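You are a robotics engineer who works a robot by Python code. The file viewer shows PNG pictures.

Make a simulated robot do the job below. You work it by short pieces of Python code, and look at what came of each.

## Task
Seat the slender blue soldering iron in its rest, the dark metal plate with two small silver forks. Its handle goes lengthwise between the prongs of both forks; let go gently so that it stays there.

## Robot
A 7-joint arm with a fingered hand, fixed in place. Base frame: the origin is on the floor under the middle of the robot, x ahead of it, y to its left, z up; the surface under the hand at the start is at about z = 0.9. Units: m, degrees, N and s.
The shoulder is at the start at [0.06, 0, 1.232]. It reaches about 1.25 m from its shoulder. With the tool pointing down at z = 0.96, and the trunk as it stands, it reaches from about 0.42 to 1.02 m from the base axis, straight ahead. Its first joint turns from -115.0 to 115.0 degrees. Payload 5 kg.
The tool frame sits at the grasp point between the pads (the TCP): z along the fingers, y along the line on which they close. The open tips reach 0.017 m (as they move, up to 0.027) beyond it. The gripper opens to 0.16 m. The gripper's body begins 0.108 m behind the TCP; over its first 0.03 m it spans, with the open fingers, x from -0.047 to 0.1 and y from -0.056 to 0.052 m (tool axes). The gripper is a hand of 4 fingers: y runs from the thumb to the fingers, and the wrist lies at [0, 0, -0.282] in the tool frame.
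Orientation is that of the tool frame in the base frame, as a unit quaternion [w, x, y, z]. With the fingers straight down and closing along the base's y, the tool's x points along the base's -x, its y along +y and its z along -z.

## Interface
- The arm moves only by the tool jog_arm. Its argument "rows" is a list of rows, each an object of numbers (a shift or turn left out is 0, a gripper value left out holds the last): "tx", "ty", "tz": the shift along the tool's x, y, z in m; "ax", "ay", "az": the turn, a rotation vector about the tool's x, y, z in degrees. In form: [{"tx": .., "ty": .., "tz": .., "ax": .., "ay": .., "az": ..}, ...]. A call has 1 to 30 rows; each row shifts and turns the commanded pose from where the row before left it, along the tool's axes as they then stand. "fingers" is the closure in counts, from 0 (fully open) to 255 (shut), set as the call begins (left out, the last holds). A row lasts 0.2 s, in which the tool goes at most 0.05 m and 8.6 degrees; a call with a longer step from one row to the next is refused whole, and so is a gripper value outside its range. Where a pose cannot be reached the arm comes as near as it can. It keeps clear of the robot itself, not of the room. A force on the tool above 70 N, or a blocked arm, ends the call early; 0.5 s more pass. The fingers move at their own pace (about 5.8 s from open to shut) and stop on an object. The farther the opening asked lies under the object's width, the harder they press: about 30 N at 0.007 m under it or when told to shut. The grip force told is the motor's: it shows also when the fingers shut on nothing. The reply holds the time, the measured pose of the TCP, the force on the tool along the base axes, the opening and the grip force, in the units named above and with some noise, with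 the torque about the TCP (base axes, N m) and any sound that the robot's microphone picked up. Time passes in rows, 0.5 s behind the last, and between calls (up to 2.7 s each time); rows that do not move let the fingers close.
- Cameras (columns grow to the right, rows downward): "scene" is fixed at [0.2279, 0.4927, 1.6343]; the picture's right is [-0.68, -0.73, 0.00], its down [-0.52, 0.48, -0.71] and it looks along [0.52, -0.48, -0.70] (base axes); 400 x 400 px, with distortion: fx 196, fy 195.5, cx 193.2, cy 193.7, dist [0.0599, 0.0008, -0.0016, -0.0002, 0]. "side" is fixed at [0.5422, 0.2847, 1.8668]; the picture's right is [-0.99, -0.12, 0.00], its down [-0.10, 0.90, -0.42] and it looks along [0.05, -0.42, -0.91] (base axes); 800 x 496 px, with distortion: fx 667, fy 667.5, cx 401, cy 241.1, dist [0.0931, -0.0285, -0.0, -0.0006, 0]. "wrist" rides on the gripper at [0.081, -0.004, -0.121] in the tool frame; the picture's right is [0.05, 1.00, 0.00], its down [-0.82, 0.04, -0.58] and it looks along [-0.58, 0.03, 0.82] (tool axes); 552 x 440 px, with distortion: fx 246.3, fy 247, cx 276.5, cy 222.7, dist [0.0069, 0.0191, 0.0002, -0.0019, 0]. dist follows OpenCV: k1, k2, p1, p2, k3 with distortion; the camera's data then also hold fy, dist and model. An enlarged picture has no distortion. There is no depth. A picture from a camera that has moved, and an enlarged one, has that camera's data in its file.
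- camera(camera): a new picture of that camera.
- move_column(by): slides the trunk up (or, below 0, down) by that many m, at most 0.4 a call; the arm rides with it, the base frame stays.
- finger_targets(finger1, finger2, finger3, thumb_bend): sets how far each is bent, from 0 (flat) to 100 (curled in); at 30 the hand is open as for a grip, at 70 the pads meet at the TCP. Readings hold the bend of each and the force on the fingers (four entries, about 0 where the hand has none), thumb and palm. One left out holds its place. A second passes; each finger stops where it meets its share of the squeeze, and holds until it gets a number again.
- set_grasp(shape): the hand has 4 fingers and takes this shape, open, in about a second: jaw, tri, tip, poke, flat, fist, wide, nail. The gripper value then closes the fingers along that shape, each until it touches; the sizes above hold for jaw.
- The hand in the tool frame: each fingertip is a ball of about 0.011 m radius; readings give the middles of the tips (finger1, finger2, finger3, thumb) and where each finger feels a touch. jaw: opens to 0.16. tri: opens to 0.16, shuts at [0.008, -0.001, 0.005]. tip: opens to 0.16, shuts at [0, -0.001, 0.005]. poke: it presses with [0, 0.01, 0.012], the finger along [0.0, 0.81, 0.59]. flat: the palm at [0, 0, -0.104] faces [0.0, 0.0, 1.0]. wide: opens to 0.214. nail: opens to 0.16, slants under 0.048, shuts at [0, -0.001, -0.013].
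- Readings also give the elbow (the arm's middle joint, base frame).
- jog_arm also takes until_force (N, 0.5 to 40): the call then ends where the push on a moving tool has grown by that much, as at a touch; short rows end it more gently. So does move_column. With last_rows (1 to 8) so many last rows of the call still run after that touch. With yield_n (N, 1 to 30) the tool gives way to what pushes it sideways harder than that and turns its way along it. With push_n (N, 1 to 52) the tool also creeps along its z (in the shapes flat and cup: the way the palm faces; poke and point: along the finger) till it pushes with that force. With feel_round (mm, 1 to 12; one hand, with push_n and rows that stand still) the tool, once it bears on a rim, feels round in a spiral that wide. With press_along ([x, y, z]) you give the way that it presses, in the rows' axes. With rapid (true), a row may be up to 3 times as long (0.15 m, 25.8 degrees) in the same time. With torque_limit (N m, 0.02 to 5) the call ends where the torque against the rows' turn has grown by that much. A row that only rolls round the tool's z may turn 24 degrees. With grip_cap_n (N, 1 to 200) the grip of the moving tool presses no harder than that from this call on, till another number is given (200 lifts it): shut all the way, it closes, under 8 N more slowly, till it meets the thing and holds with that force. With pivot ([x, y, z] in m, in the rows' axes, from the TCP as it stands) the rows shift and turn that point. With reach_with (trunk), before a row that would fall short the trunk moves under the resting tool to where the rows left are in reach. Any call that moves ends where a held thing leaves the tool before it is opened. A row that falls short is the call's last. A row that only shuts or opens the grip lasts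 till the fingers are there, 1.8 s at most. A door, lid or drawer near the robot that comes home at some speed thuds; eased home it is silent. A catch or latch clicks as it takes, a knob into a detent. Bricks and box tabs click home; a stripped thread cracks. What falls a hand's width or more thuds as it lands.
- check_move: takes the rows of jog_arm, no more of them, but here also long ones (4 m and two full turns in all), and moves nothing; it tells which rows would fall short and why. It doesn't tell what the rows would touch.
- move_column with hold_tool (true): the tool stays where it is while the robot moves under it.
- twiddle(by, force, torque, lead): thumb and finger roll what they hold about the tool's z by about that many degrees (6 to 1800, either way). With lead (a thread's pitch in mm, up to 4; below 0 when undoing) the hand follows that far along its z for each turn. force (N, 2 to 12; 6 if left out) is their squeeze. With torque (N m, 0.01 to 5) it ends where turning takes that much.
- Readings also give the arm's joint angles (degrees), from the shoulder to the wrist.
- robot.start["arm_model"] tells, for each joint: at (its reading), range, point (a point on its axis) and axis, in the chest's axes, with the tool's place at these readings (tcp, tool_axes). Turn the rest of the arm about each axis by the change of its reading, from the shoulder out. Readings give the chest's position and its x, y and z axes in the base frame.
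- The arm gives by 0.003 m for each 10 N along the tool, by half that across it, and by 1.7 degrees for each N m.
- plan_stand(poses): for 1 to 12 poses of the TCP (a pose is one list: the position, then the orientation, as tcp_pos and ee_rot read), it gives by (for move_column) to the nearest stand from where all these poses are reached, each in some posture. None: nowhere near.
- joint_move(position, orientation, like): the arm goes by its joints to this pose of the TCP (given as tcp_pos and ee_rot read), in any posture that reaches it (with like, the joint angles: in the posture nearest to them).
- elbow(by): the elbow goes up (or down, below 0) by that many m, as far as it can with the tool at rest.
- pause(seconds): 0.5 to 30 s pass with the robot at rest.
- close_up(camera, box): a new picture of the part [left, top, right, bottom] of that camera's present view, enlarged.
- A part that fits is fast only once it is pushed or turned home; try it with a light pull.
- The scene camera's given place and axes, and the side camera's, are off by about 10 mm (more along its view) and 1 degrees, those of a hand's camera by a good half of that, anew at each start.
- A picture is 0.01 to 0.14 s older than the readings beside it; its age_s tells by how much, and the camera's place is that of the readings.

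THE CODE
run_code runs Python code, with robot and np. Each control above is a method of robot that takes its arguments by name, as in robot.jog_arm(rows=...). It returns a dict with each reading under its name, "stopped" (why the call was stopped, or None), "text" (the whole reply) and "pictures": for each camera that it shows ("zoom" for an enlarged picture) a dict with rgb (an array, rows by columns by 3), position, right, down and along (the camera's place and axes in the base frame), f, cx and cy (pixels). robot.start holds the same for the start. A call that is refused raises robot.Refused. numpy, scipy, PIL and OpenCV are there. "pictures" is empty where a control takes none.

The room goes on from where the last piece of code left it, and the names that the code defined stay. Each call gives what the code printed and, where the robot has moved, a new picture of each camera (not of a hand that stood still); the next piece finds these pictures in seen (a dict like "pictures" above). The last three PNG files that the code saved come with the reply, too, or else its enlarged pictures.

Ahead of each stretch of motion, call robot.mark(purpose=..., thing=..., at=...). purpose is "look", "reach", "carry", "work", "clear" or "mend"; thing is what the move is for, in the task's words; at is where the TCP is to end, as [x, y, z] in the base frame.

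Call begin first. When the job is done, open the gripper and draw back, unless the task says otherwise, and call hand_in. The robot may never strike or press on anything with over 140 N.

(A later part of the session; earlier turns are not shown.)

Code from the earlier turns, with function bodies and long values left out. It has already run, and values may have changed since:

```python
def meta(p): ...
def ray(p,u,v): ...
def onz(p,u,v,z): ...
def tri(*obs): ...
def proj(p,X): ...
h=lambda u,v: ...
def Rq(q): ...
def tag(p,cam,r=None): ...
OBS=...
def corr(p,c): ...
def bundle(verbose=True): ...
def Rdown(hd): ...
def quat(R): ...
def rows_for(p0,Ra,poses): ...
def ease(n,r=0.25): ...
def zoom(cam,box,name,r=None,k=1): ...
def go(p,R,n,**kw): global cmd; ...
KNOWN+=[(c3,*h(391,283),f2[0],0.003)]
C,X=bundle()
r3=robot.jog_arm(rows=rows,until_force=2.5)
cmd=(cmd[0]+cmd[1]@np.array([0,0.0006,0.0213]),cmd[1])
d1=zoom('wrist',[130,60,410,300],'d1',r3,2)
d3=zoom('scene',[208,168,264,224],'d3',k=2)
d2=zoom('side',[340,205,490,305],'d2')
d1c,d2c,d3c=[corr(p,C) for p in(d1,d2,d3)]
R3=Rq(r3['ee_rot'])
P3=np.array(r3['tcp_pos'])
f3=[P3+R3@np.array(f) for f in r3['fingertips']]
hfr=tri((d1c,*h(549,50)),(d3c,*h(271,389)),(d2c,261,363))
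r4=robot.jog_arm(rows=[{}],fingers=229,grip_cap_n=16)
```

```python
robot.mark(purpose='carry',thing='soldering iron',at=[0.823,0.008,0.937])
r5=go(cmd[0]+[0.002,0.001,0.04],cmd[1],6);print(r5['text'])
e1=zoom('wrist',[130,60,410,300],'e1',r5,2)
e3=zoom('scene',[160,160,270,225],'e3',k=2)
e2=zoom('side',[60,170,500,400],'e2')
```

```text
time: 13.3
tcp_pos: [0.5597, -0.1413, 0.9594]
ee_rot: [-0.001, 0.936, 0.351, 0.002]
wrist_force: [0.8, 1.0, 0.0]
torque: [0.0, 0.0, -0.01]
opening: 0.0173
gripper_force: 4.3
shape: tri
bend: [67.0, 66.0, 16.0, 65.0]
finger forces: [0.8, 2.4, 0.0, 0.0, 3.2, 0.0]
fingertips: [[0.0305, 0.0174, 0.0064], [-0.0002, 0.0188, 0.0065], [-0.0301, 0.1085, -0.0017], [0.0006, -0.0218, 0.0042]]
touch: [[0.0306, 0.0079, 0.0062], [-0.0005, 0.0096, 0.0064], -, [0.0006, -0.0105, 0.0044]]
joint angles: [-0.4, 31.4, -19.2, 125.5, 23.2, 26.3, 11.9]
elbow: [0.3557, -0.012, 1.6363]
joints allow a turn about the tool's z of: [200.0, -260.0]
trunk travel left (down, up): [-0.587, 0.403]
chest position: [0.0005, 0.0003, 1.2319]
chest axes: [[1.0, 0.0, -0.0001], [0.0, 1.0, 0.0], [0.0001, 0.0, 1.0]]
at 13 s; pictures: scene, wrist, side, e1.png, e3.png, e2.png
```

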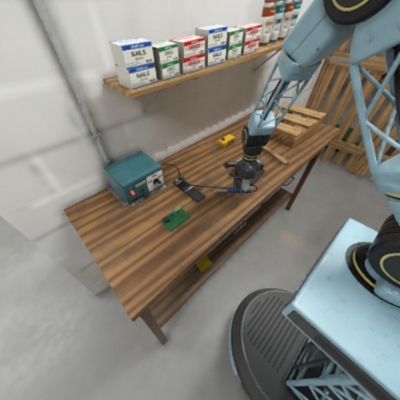

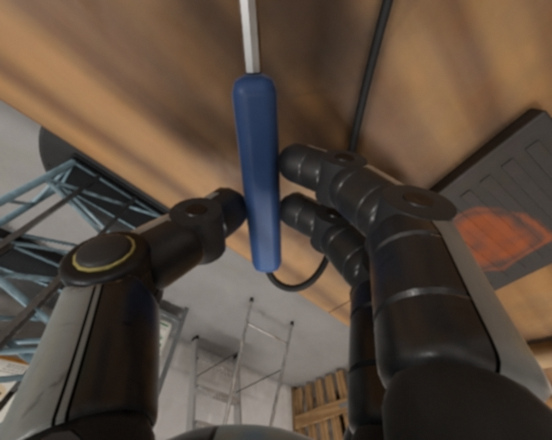

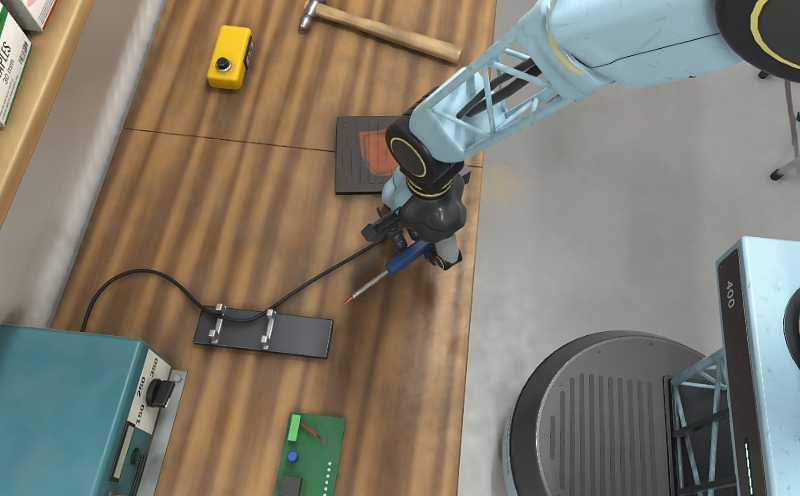

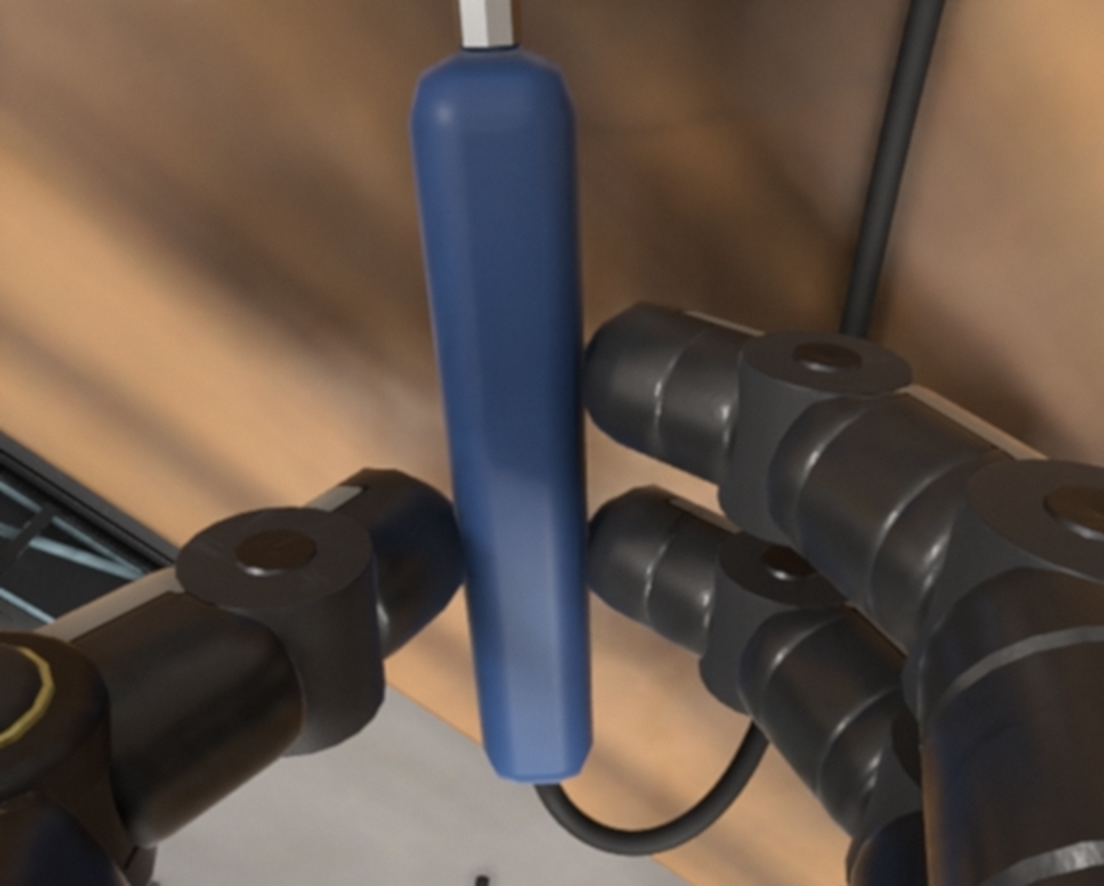

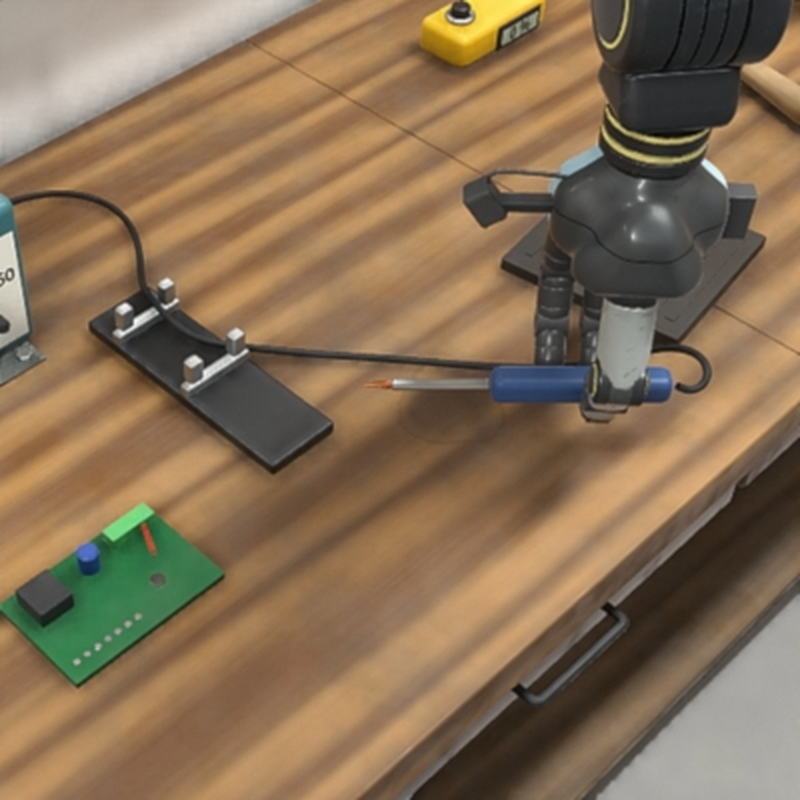

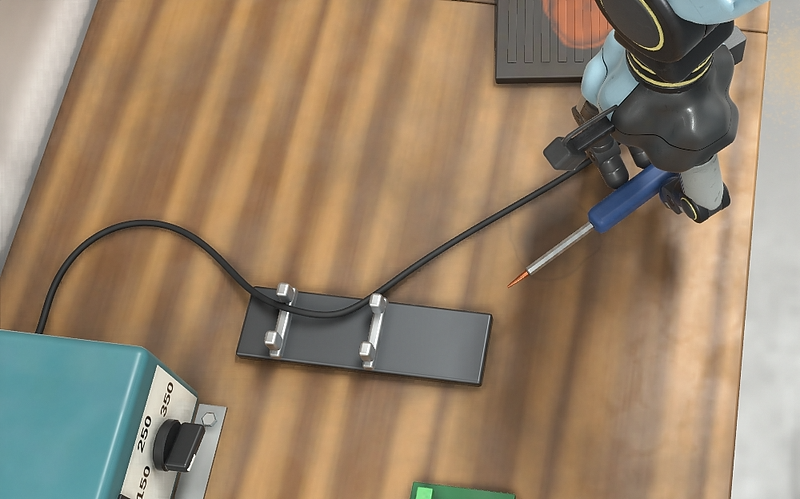

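```python
k2=zoom('side',[70,320,250,440],'k2')
k3=zoom('scene',[125,155,185,215],'k3',k=2)
```

```text
at 13 s; pictures: k2.png, k3.png
```

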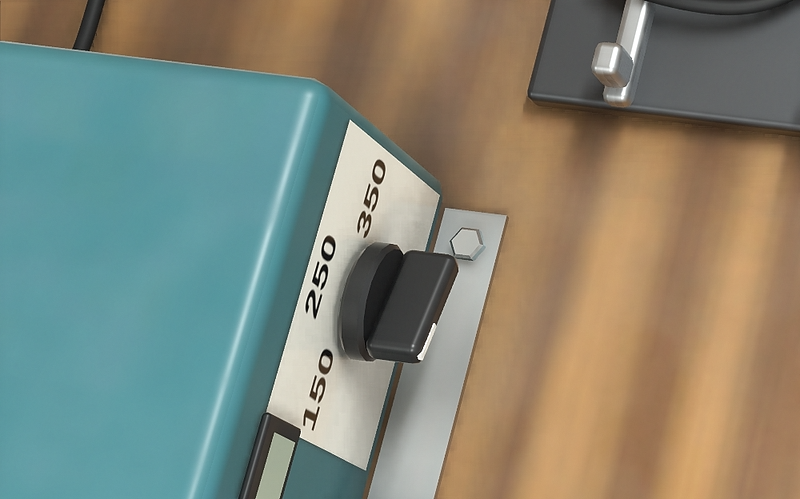

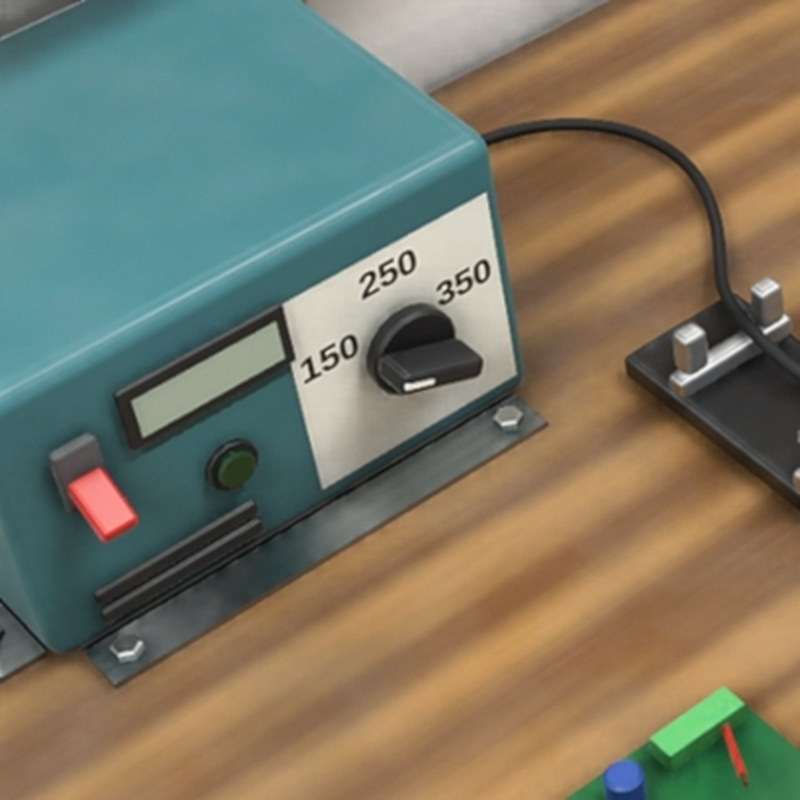

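```python
KNOWN+=[(d3,*h(382,323),f3[0],0.002),(d2,309,212,f3[0],0.002),(d1,*h(779,383),f3[0],0.008)]
OBS['hfront'].append((d1,*h(549,50)))
C,X=bundle(False)
for n in ('hfront','plate_np','plate_nm','plate_fp','pr_np','pr_nm','pr_fp','pr_fm'): print(n,X[n])
k2c,k3c=corr(k2,C),corr(k3,C)
for n,a,b in(('knob -y',(455,263),(481,362)),('knob +y',(419,360),(402,386)),('top corner',(318,84),(482,138)),('label top',(350,121),(486,192)),('flange',(507,215),(548,423))):
    print(n,tri((k2c,*a),(k3c,*h(*b))))
def inhand(p,r,pts,zt=0.0075):
    R=Rq(r['ee_rot']);P=np.array(r['tcp_pos']);pc=corr(p,C);o=[]
    for u,v in pts:
        a,d=ray(pc,u,v);a=R.T@(a-P);d=R.T@d;o.append(a+d*(zt-a[2])/d[2])
    return o
L=inhand(e1,r5,[h(*q) for q in((412,130),(577,125),(484,745),(592,740),(489,48))])
m1=(L[0]+L[1])/2;m2=(L[2]+L[3])/2;print(m1,m2,L[4],np.degrees(np.arctan2(*(m1-m2)[1::-1])))
```

```text
hfront [ 0.6087 -0.0949  0.9126]
plate_np [0.6824 0.0381 0.9106]
plate_nm [ 0.682  -0.0171  0.9106]
plate_fp [0.877  0.0381 0.9105]
pr_np [0.7704 0.0291 0.9407]
pr_nm [ 0.7698 -0.0103  0.9408]
pr_fp [0.8451 0.0289 0.9407]
pr_fm [ 0.8445 -0.0107  0.9406]
knob -y (array([0.8717, 0.1085, 0.9577]), [0.0003, 0.0003])
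knob +y (array([0.8719, 0.1426, 0.9675]), [0.0002, 0.0002])
top corner (array([0.9037, 0.0727, 1.0269]), [0.0, 0.0])
label top (array([0.8986, 0.0781, 1.0072]), [0.0002, 0.0002])
flange (array([0.8784, 0.0789, 0.9011]), [0.0001, 0.0001])
[ 0.0615 -0.0081  0.0075] [-0.0458  0.0004  0.0075] [ 0.0701 -0.0088  0.0075] -4.509775367127198
at 13 s; pictures: none, as the robot has not moved
```

```python
r6=robot.finger_targets(finger2=71,finger3=50,thumb_bend=70);print(r6['text'])
e1=zoom('wrist',[130,60,410,300],'e1',r6,2)
e3=zoom('scene',[200,140,280,220],'e3',k=2)
```

```text
time: 14.4
tcp_pos: [0.5598, -0.1413, 0.9592]
ee_rot: [-0.001, 0.936, 0.351, 0.002]
wrist_force: [-0.6, -0.5, -0.9]
mean force: [-0.06, 0.08, -0.62]
torque: [-0.03, -0.01, 0.02]
opening: 0.0345
gripper_force: 4.2
shape: fingers
bend: [66.0, 65.0, 33.0, 68.0]
finger forces: [0.5, 3.7, 0.1, 0.1, 4.3, 0.0]
fingertips: [[0.0298, 0.0179, 0.0068], [0.0004, 0.0181, 0.008], [-0.0296, 0.0839, 0.009], [0.0007, -0.0206, 0.0071]]
touch: [[0.0299, 0.0084, 0.0061], [-0.0011, 0.0098, 0.0092], -, [0.0011, -0.0112, 0.0064]]
joint angles: [-0.4, 31.5, -19.2, 125.4, 23.2, 26.3, 11.9]
elbow: [0.3557, -0.012, 1.6363]
trunk travel left (down, up): [-0.587, 0.403]
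chest position: [0.0005, 0.0003, 1.2319]
chest axes: [[1.0, 0.0, -0.0001], [0.0, 1.0, 0.0], [0.0001, 0.0, 1.0]]
at 14 s; pictures: scene, wrist, side, e1.png, e3.png
```

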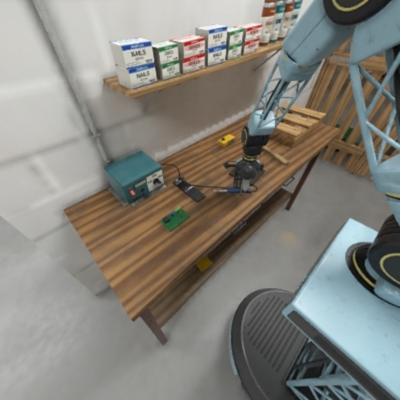

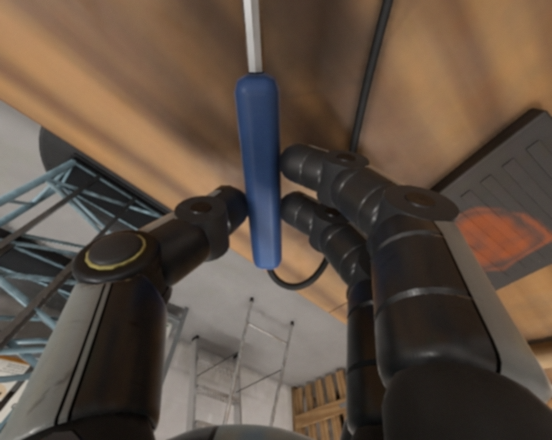

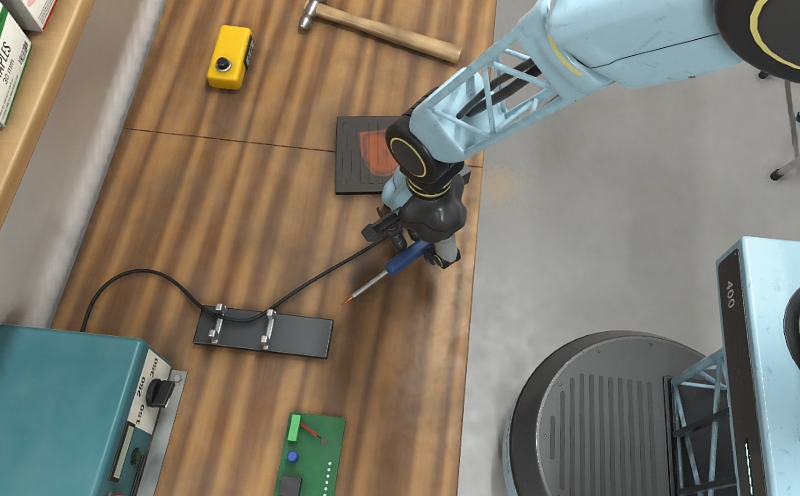

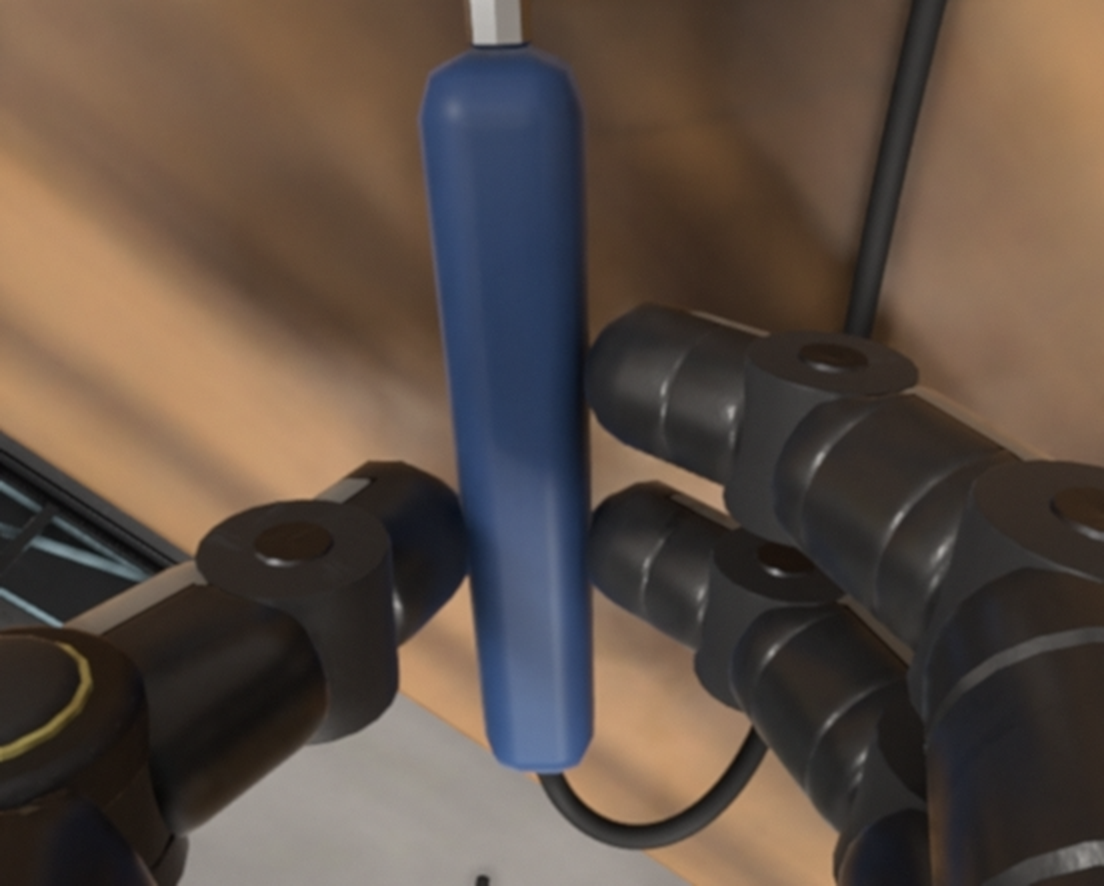

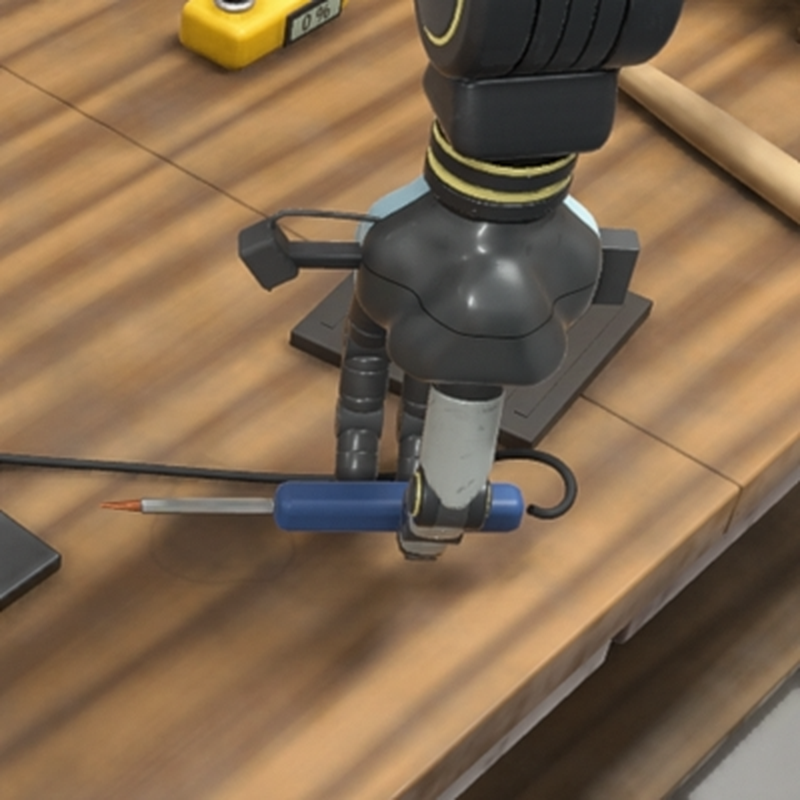

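```python
rr=robot.camera(camera='wrist');print(rr['text'])
e1=zoom('wrist',[130,60,410,300],'e1',r6,2)
e2=zoom('side',[320,170,490,325],'e2')
e3=zoom('scene',[200,140,280,220],'e3',k=2)
```

```text
taken
at 14 s; pictures: e1.png, e2.png, e3.png
```

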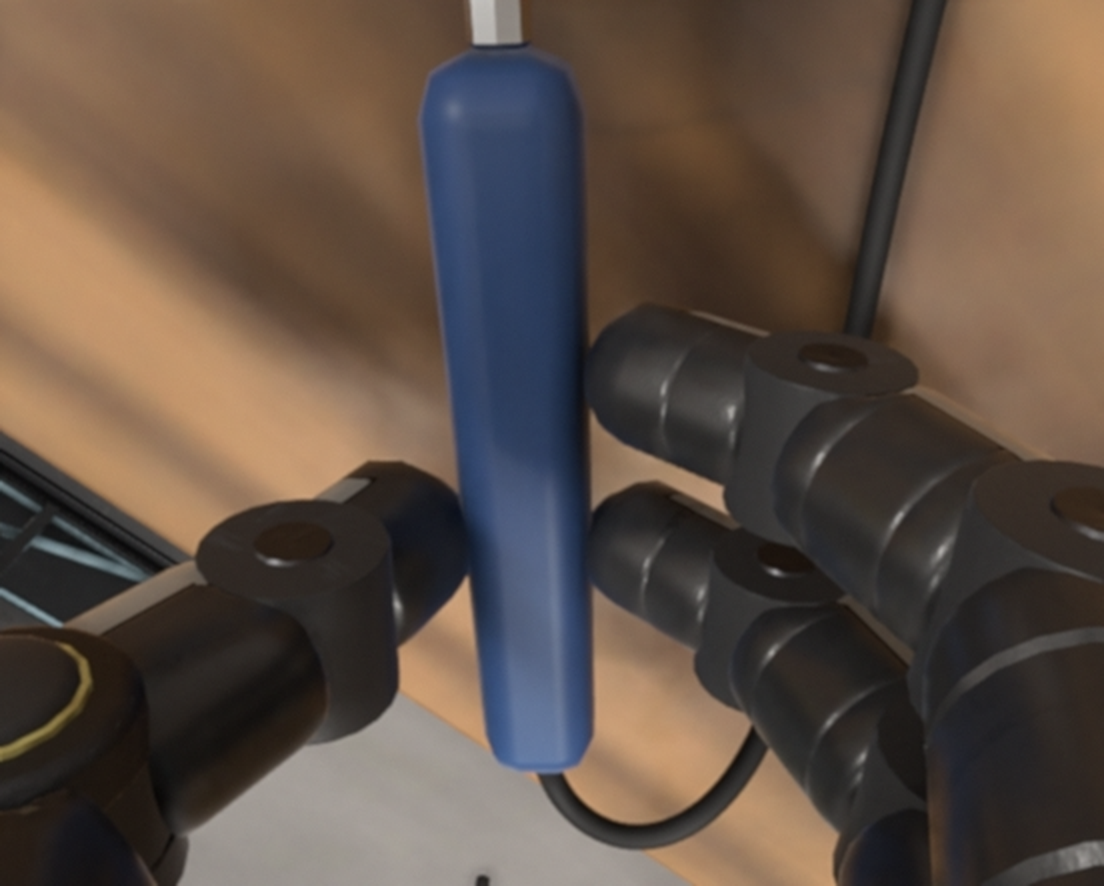

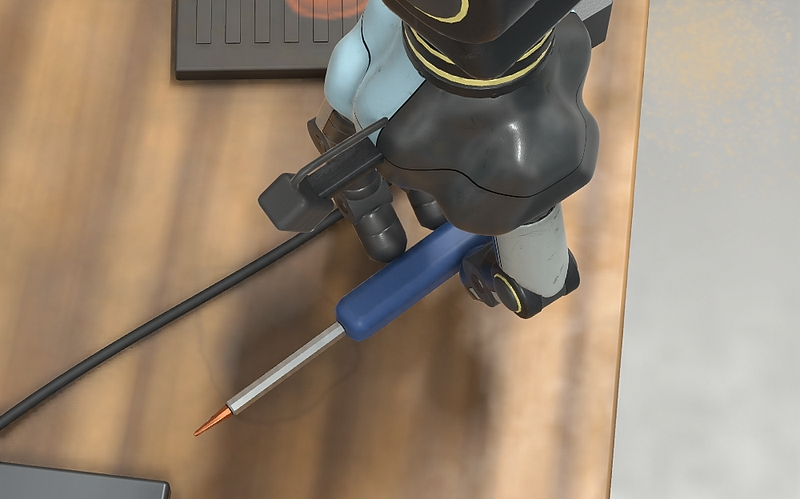

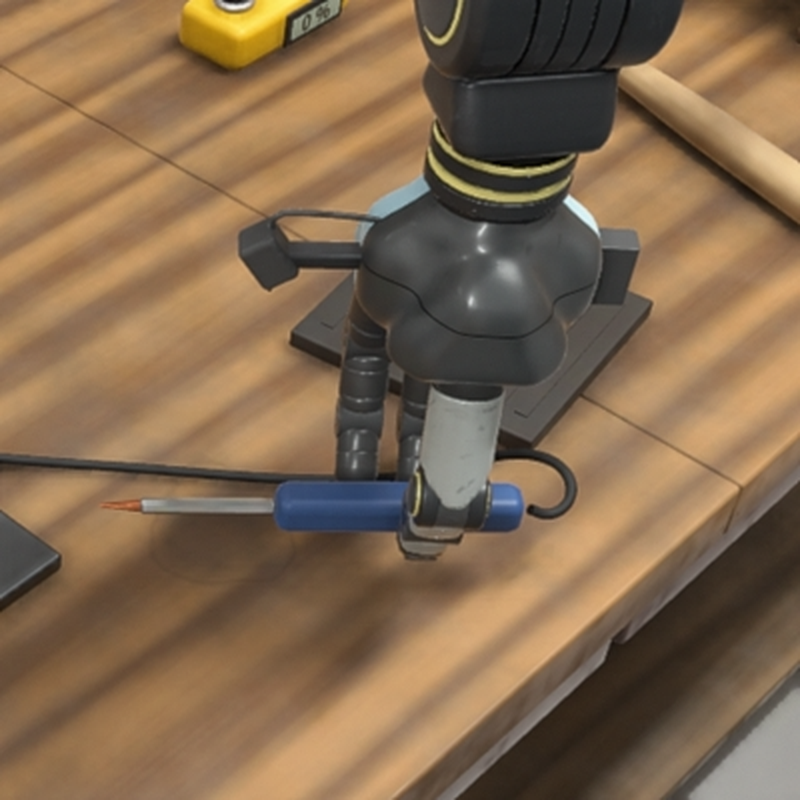

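```python
robot.mark(purpose='carry',thing='soldering iron',at=[0.823,0.009,0.938])
end=np.array([0.821,0.008,0.99]);p0=cmd[0];poses=[]
n=28
for i,s in enumerate(ease(n,0.3)):
    p=p0+(end-p0)*s
    p[:2]+=np.array([0.012,-0.022])*np.sin(np.pi*s)
    t=(i+1)/n;p[2]=p0[2]+(end[2]-p0[2])*s+0.035*np.sin(np.pi*t)**1.3*(t<1)
    poses.append((p,Rdown(41.2+(176-41.2)*s)))
rows=rows_for(cmd[0],cmd[1],poses)
r7=robot.jog_arm(rows=rows);print(r7['text']);cmd=poses[-1]
g1=zoom('wrist',[130,30,410,270],'g1',r7,2)
g2=zoom('side',[130,240,380,400],'g2')
g3=zoom('scene',[155,150,220,215],'g3',k=2)
```

```text
time: 20.6
tcp_pos: [0.8189, 0.008, 0.9868]
ee_rot: [0.0, 0.034, 0.999, 0.002]
wrist_force: [0.1, 0.0, -1.1]
torque: [0.02, -0.02, 0.03]
opening: 0.0345
gripper_force: 4.2
shape: fingers
bend: [66.0, 65.0, 34.0, 68.0]
finger forces: [0.7, 3.6, 0.0, 0.0, 4.3, 0.0]
fingertips: [[0.0298, 0.0179, 0.0068], [0.0004, 0.0181, 0.008], [-0.0291, 0.082, 0.0097], [0.0007, -0.0206, 0.0071]]
touch: [[0.0298, 0.0085, 0.0056], [-0.0014, 0.0103, 0.0092], -, [0.001, -0.0105, 0.0065]]
joint angles: [7.1, 46.6, 11.7, 86.2, -11.0, 48.4, -77.8]
elbow: [0.45, -0.0402, 1.5471]
joints allow a turn about the tool's z of: [300.0, -120.0]
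trunk travel left (down, up): [-0.587, 0.403]
chest position: [0.0006, 0.0004, 1.2322]
chest axes: [[1.0, 0.0, -0.0001], [0.0, 1.0, -0.0001], [0.0001, 0.0001, 1.0]]
at 21 s; pictures: scene, wrist, side, g1.png, g2.png, g3.png
```

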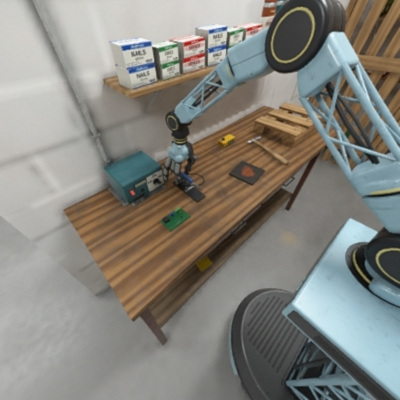

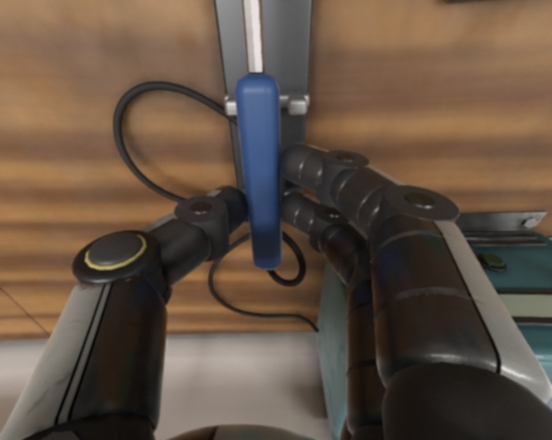

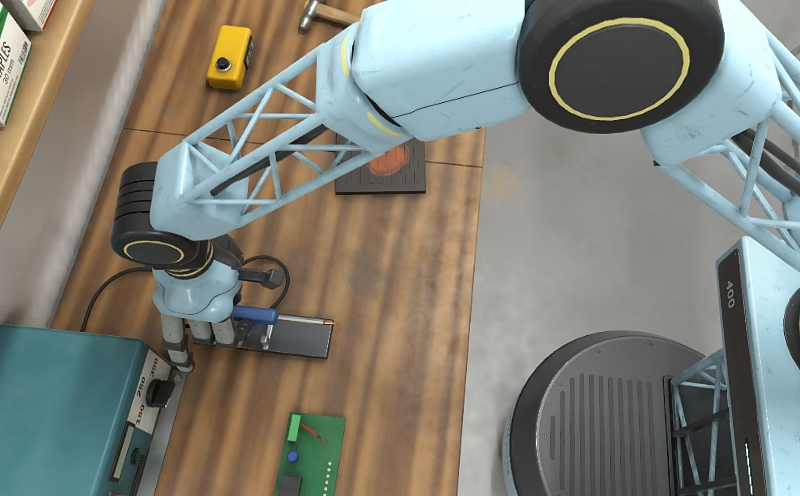

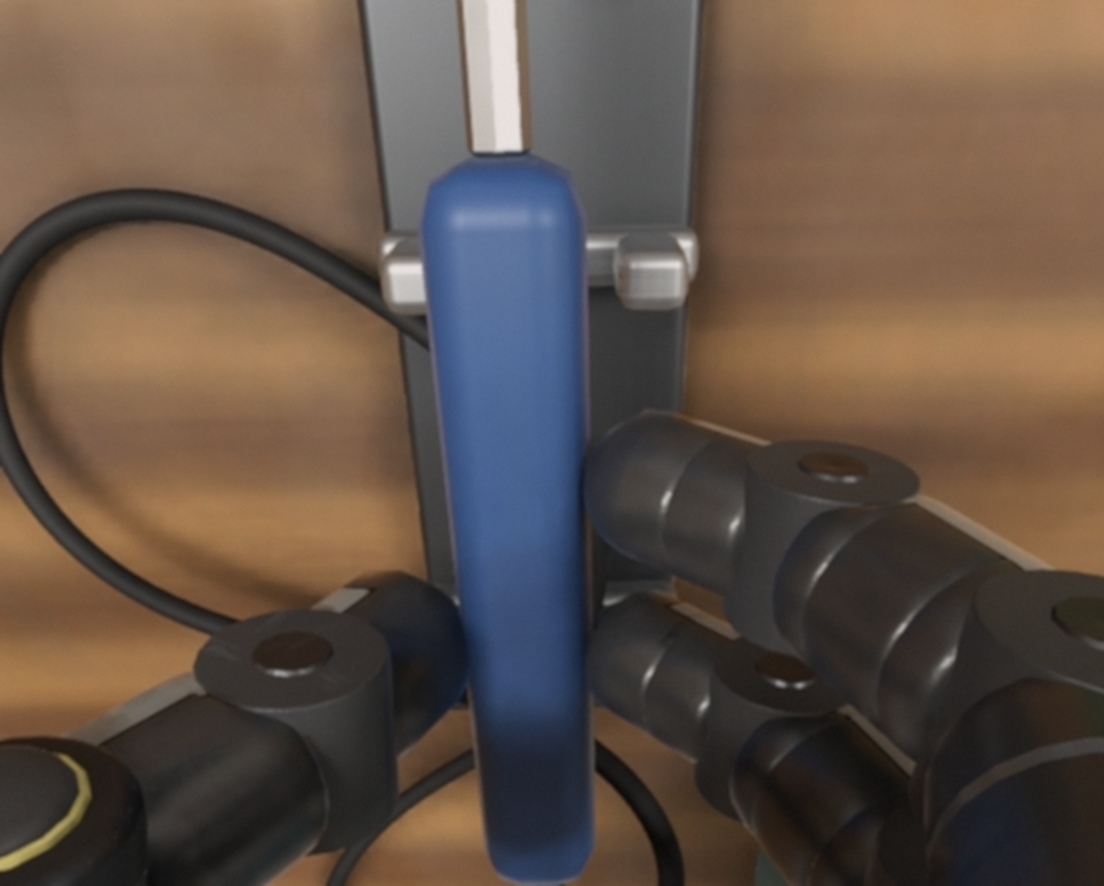

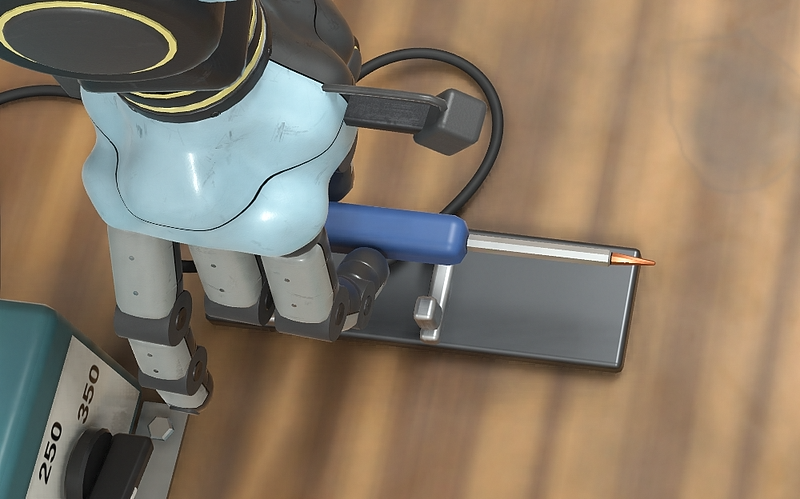

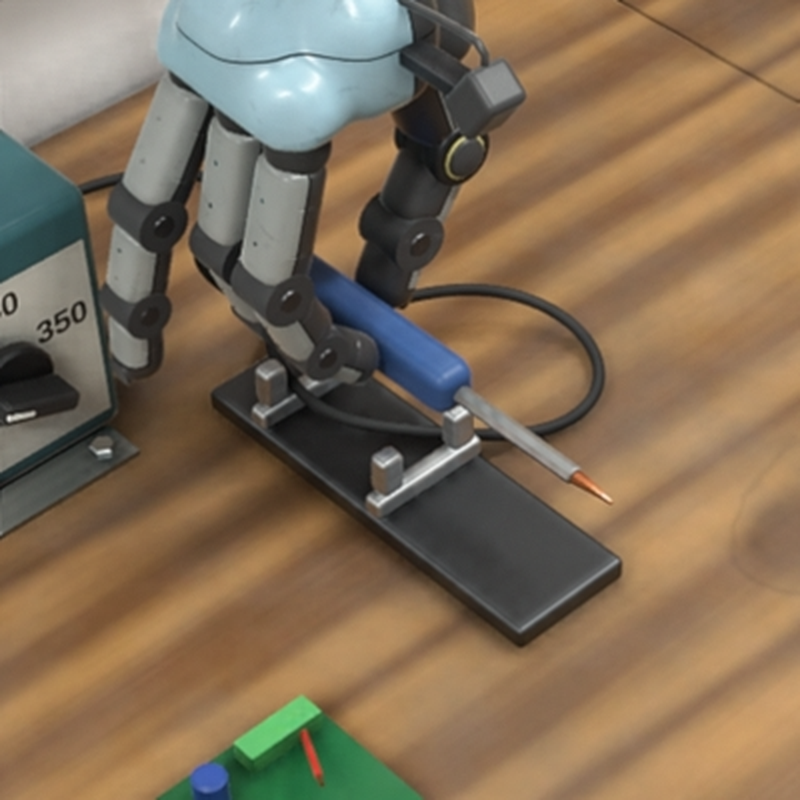

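```python
R7=Rq(r7['ee_rot']);P7=np.array(r7['tcp_pos']);f7=[P7+R7@np.array(f) for f in r7['fingertips']];print(f7)
g1c,g2c,g3c=[corr(p,C) for p in(g1,g2,g3)]
print('tip',tri((g2c,655,263),(g3c,*h(612,502))))
print('neck',tri((g2c,611,259),(g3c,*h(574,475))))
print('hfront',tri((g2c,467,240),(g3c,*h(461,392))),tri((g2c,467,240),(g3c,*h(461,392)),(g1c,*h(500,154))))
print('prong np',tri((g2c,425,307),(g3c,*h(385,456))),onz(g1c,*h(652,287),0.9405),X['pr_np'])
for (a,b) in (((360,0),(706,0)),((406,400),(685,400))):
    A,B=onz(g1c,*h(*a),0.909),onz(g1c,*h(*b),0.909);print('plate',A,B,(A+B)/2)
A,B=onz(g1c,*h(382,245),0.916),onz(g1c,*h(698,245),0.916);print('bar',A,B,(A+B)/2)
L=inhand(g1,r7,[h(*q) for q in((422,230),(584,230),(487,850),(594,845),(500,154))],0.009)
m1=(L[0]+L[1])/2;m2=(L[2]+L[3])/2;print(np.linalg.norm(L[0]-L[1]),np.linalg.norm(L[2]-L[3]),P7+R7@m1,P7+R7@m2,np.degrees(np.arctan2(*(R7@(m1-m2))[1::-1])))
print('f3 joints',tri((g2c,199,368),(g3c,*h(152,316))),tri((g2c,183,315),(g3c,*h(166,225))))
print([proj(g2c,f).round() for f in f7],[(2*proj(g3c,f)).round() for f in f7])
g4=zoom('scene',[166,170,200,204],'g4',k=2)
g5=zoom('side',[140,290,290,400],'g5')
g6=zoom('wrist',[190,150,350,330],'g6',r7,2)
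```

```text
[array([0.7904, 0.0279, 0.9801]), array([0.8197, 0.0261, 0.9789]), array([0.8535, 0.0879, 0.9774]), array([ 0.8168, -0.0125,  0.9796])]
tip (array([0.664 , 0.0081, 0.9764]), [0.0002, 0.0002])
neck (array([0.6835, 0.009 , 0.9776]), [0.0002, 0.0002])
hfront (array([0.7488, 0.0073, 0.9765]), [0.0001, 0.0001]) (array([0.7506, 0.006 , 0.9739]), [0.0013, 0.0004, 0.0011])
prong np (array([0.7696, 0.0307, 0.9423]), [0.0004, 0.0004]) [0.7739 0.0283 0.9405] [0.7704 0.0291 0.9407]
plate [ 0.7335 -0.0207  0.909 ] [0.7344 0.0387 0.909 ] [0.734 0.009 0.909]
plate [ 0.8015 -0.0211  0.909 ] [0.8026 0.0388 0.909 ] [0.802  0.0088 0.909 ]
bar [ 0.7704 -0.0209  0.916 ] [0.7714 0.0388 0.916 ] [0.7709 0.009  0.916 ]
0.020596979326976926 0.020961520398478223 [0.7597 0.006  0.9778] [0.8677 0.0067 0.9778] -179.62687222038417
f3 joints (array([0.8435, 0.0851, 1.0044]), [0.0004, 0.0004]) (array([0.8414, 0.0741, 1.0452]), [0.0006, 0.0006])
[array([364., 271.]), array([300., 261.]), array([191., 389.]), array([325., 179.])] [array([353., 359.]), array([309., 324.]), array([139., 357.]), array([383., 284.])]
at 21 s; pictures: g4.png, g5.png, g6.png
```

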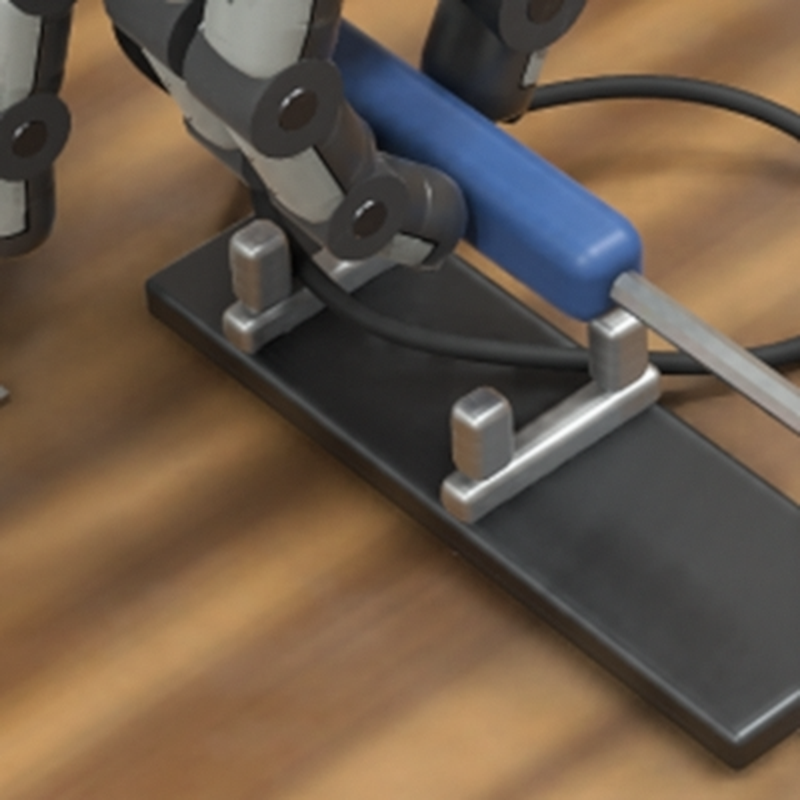

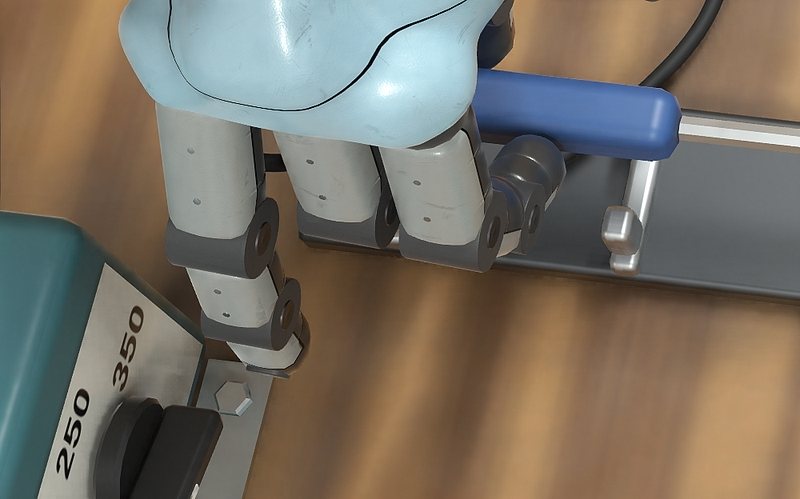

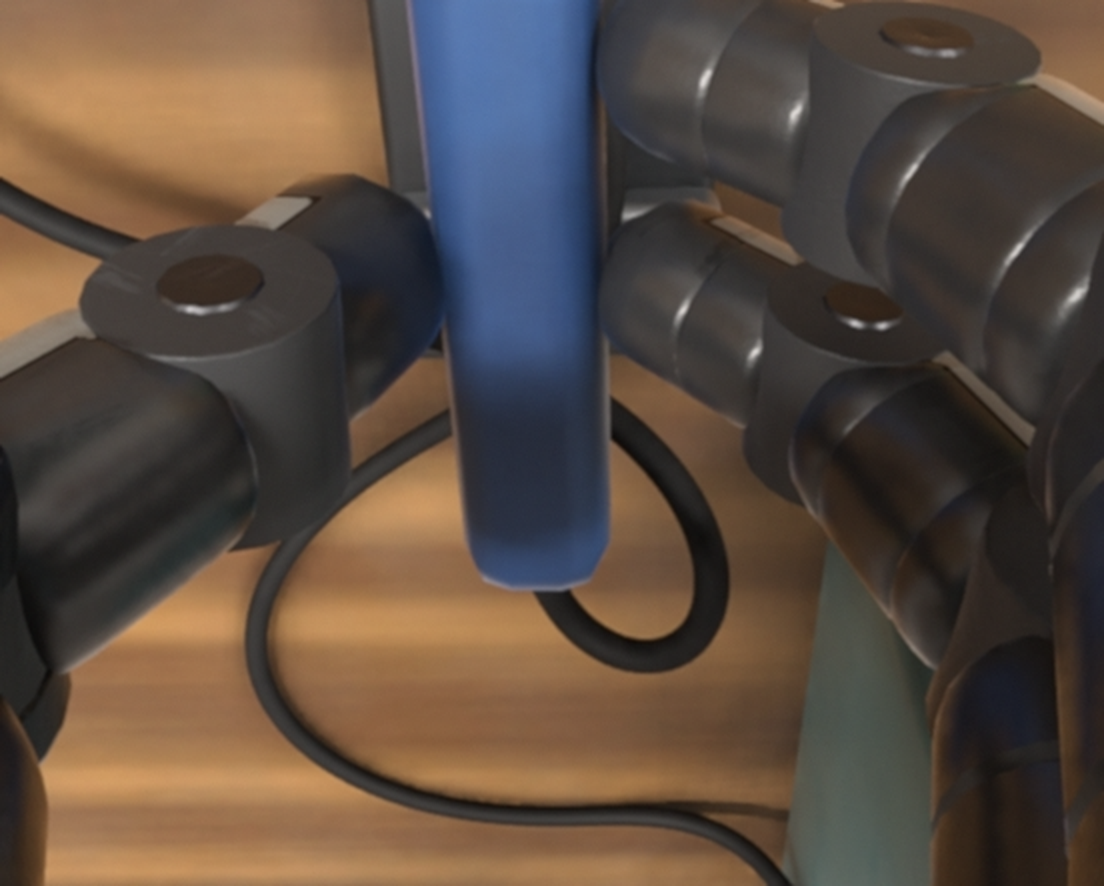

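```python
robot.mark(purpose='carry',thing='soldering iron',at=[0.822,0.010,0.940])
r8=go(cmd[0]+[0.003,0.0021,-0.026],Rdown(175.6),6,until_force=3);print(r8['text'])
g1=zoom('wrist',[130,30,410,270],'g1',r8,2)
g4=zoom('scene',[166,170,206,210],'g4',k=2)
g5=zoom('side',[140,280,350,410],'g5')
```

```text
time: 22.2
tcp_pos: [0.8216, 0.0099, 0.9628]
ee_rot: [-0.002, 0.04, 0.999, 0.002]
wrist_force: [0.6, 0.8, -1.0]
torque: [0.01, 0.0, 0.02]
opening: 0.0341
gripper_force: 4.5
shape: fingers
bend: [67.0, 65.0, 34.0, 68.0]
finger forces: [0.6, 3.9, 0.0, 0.0, 4.4, 0.1]
fingertips: [[0.0298, 0.0179, 0.0068], [0.0004, 0.0181, 0.008], [-0.0291, 0.082, 0.0097], [0.0007, -0.0206, 0.0071]]
touch: [[0.0296, 0.0082, 0.0059], [-0.0004, 0.0108, 0.0082], -, [0.0002, -0.0111, 0.0064]]
joint angles: [6.7, 48.7, 11.2, 85.8, -11.3, 46.8, -77.0]
elbow: [0.4612, -0.0372, 1.5343]
joints allow a turn about the tool's z of: [300.0, -120.0]
trunk travel left (down, up): [-0.587, 0.403]
chest position: [0.0008, 0.0004, 1.2322]
chest axes: [[1.0, 0.0, -0.0003], [0.0, 1.0, -0.0001], [0.0003, 0.0001, 1.0]]
at 22 s; pictures: scene, wrist, side, g1.png, g4.png, g5.png
```

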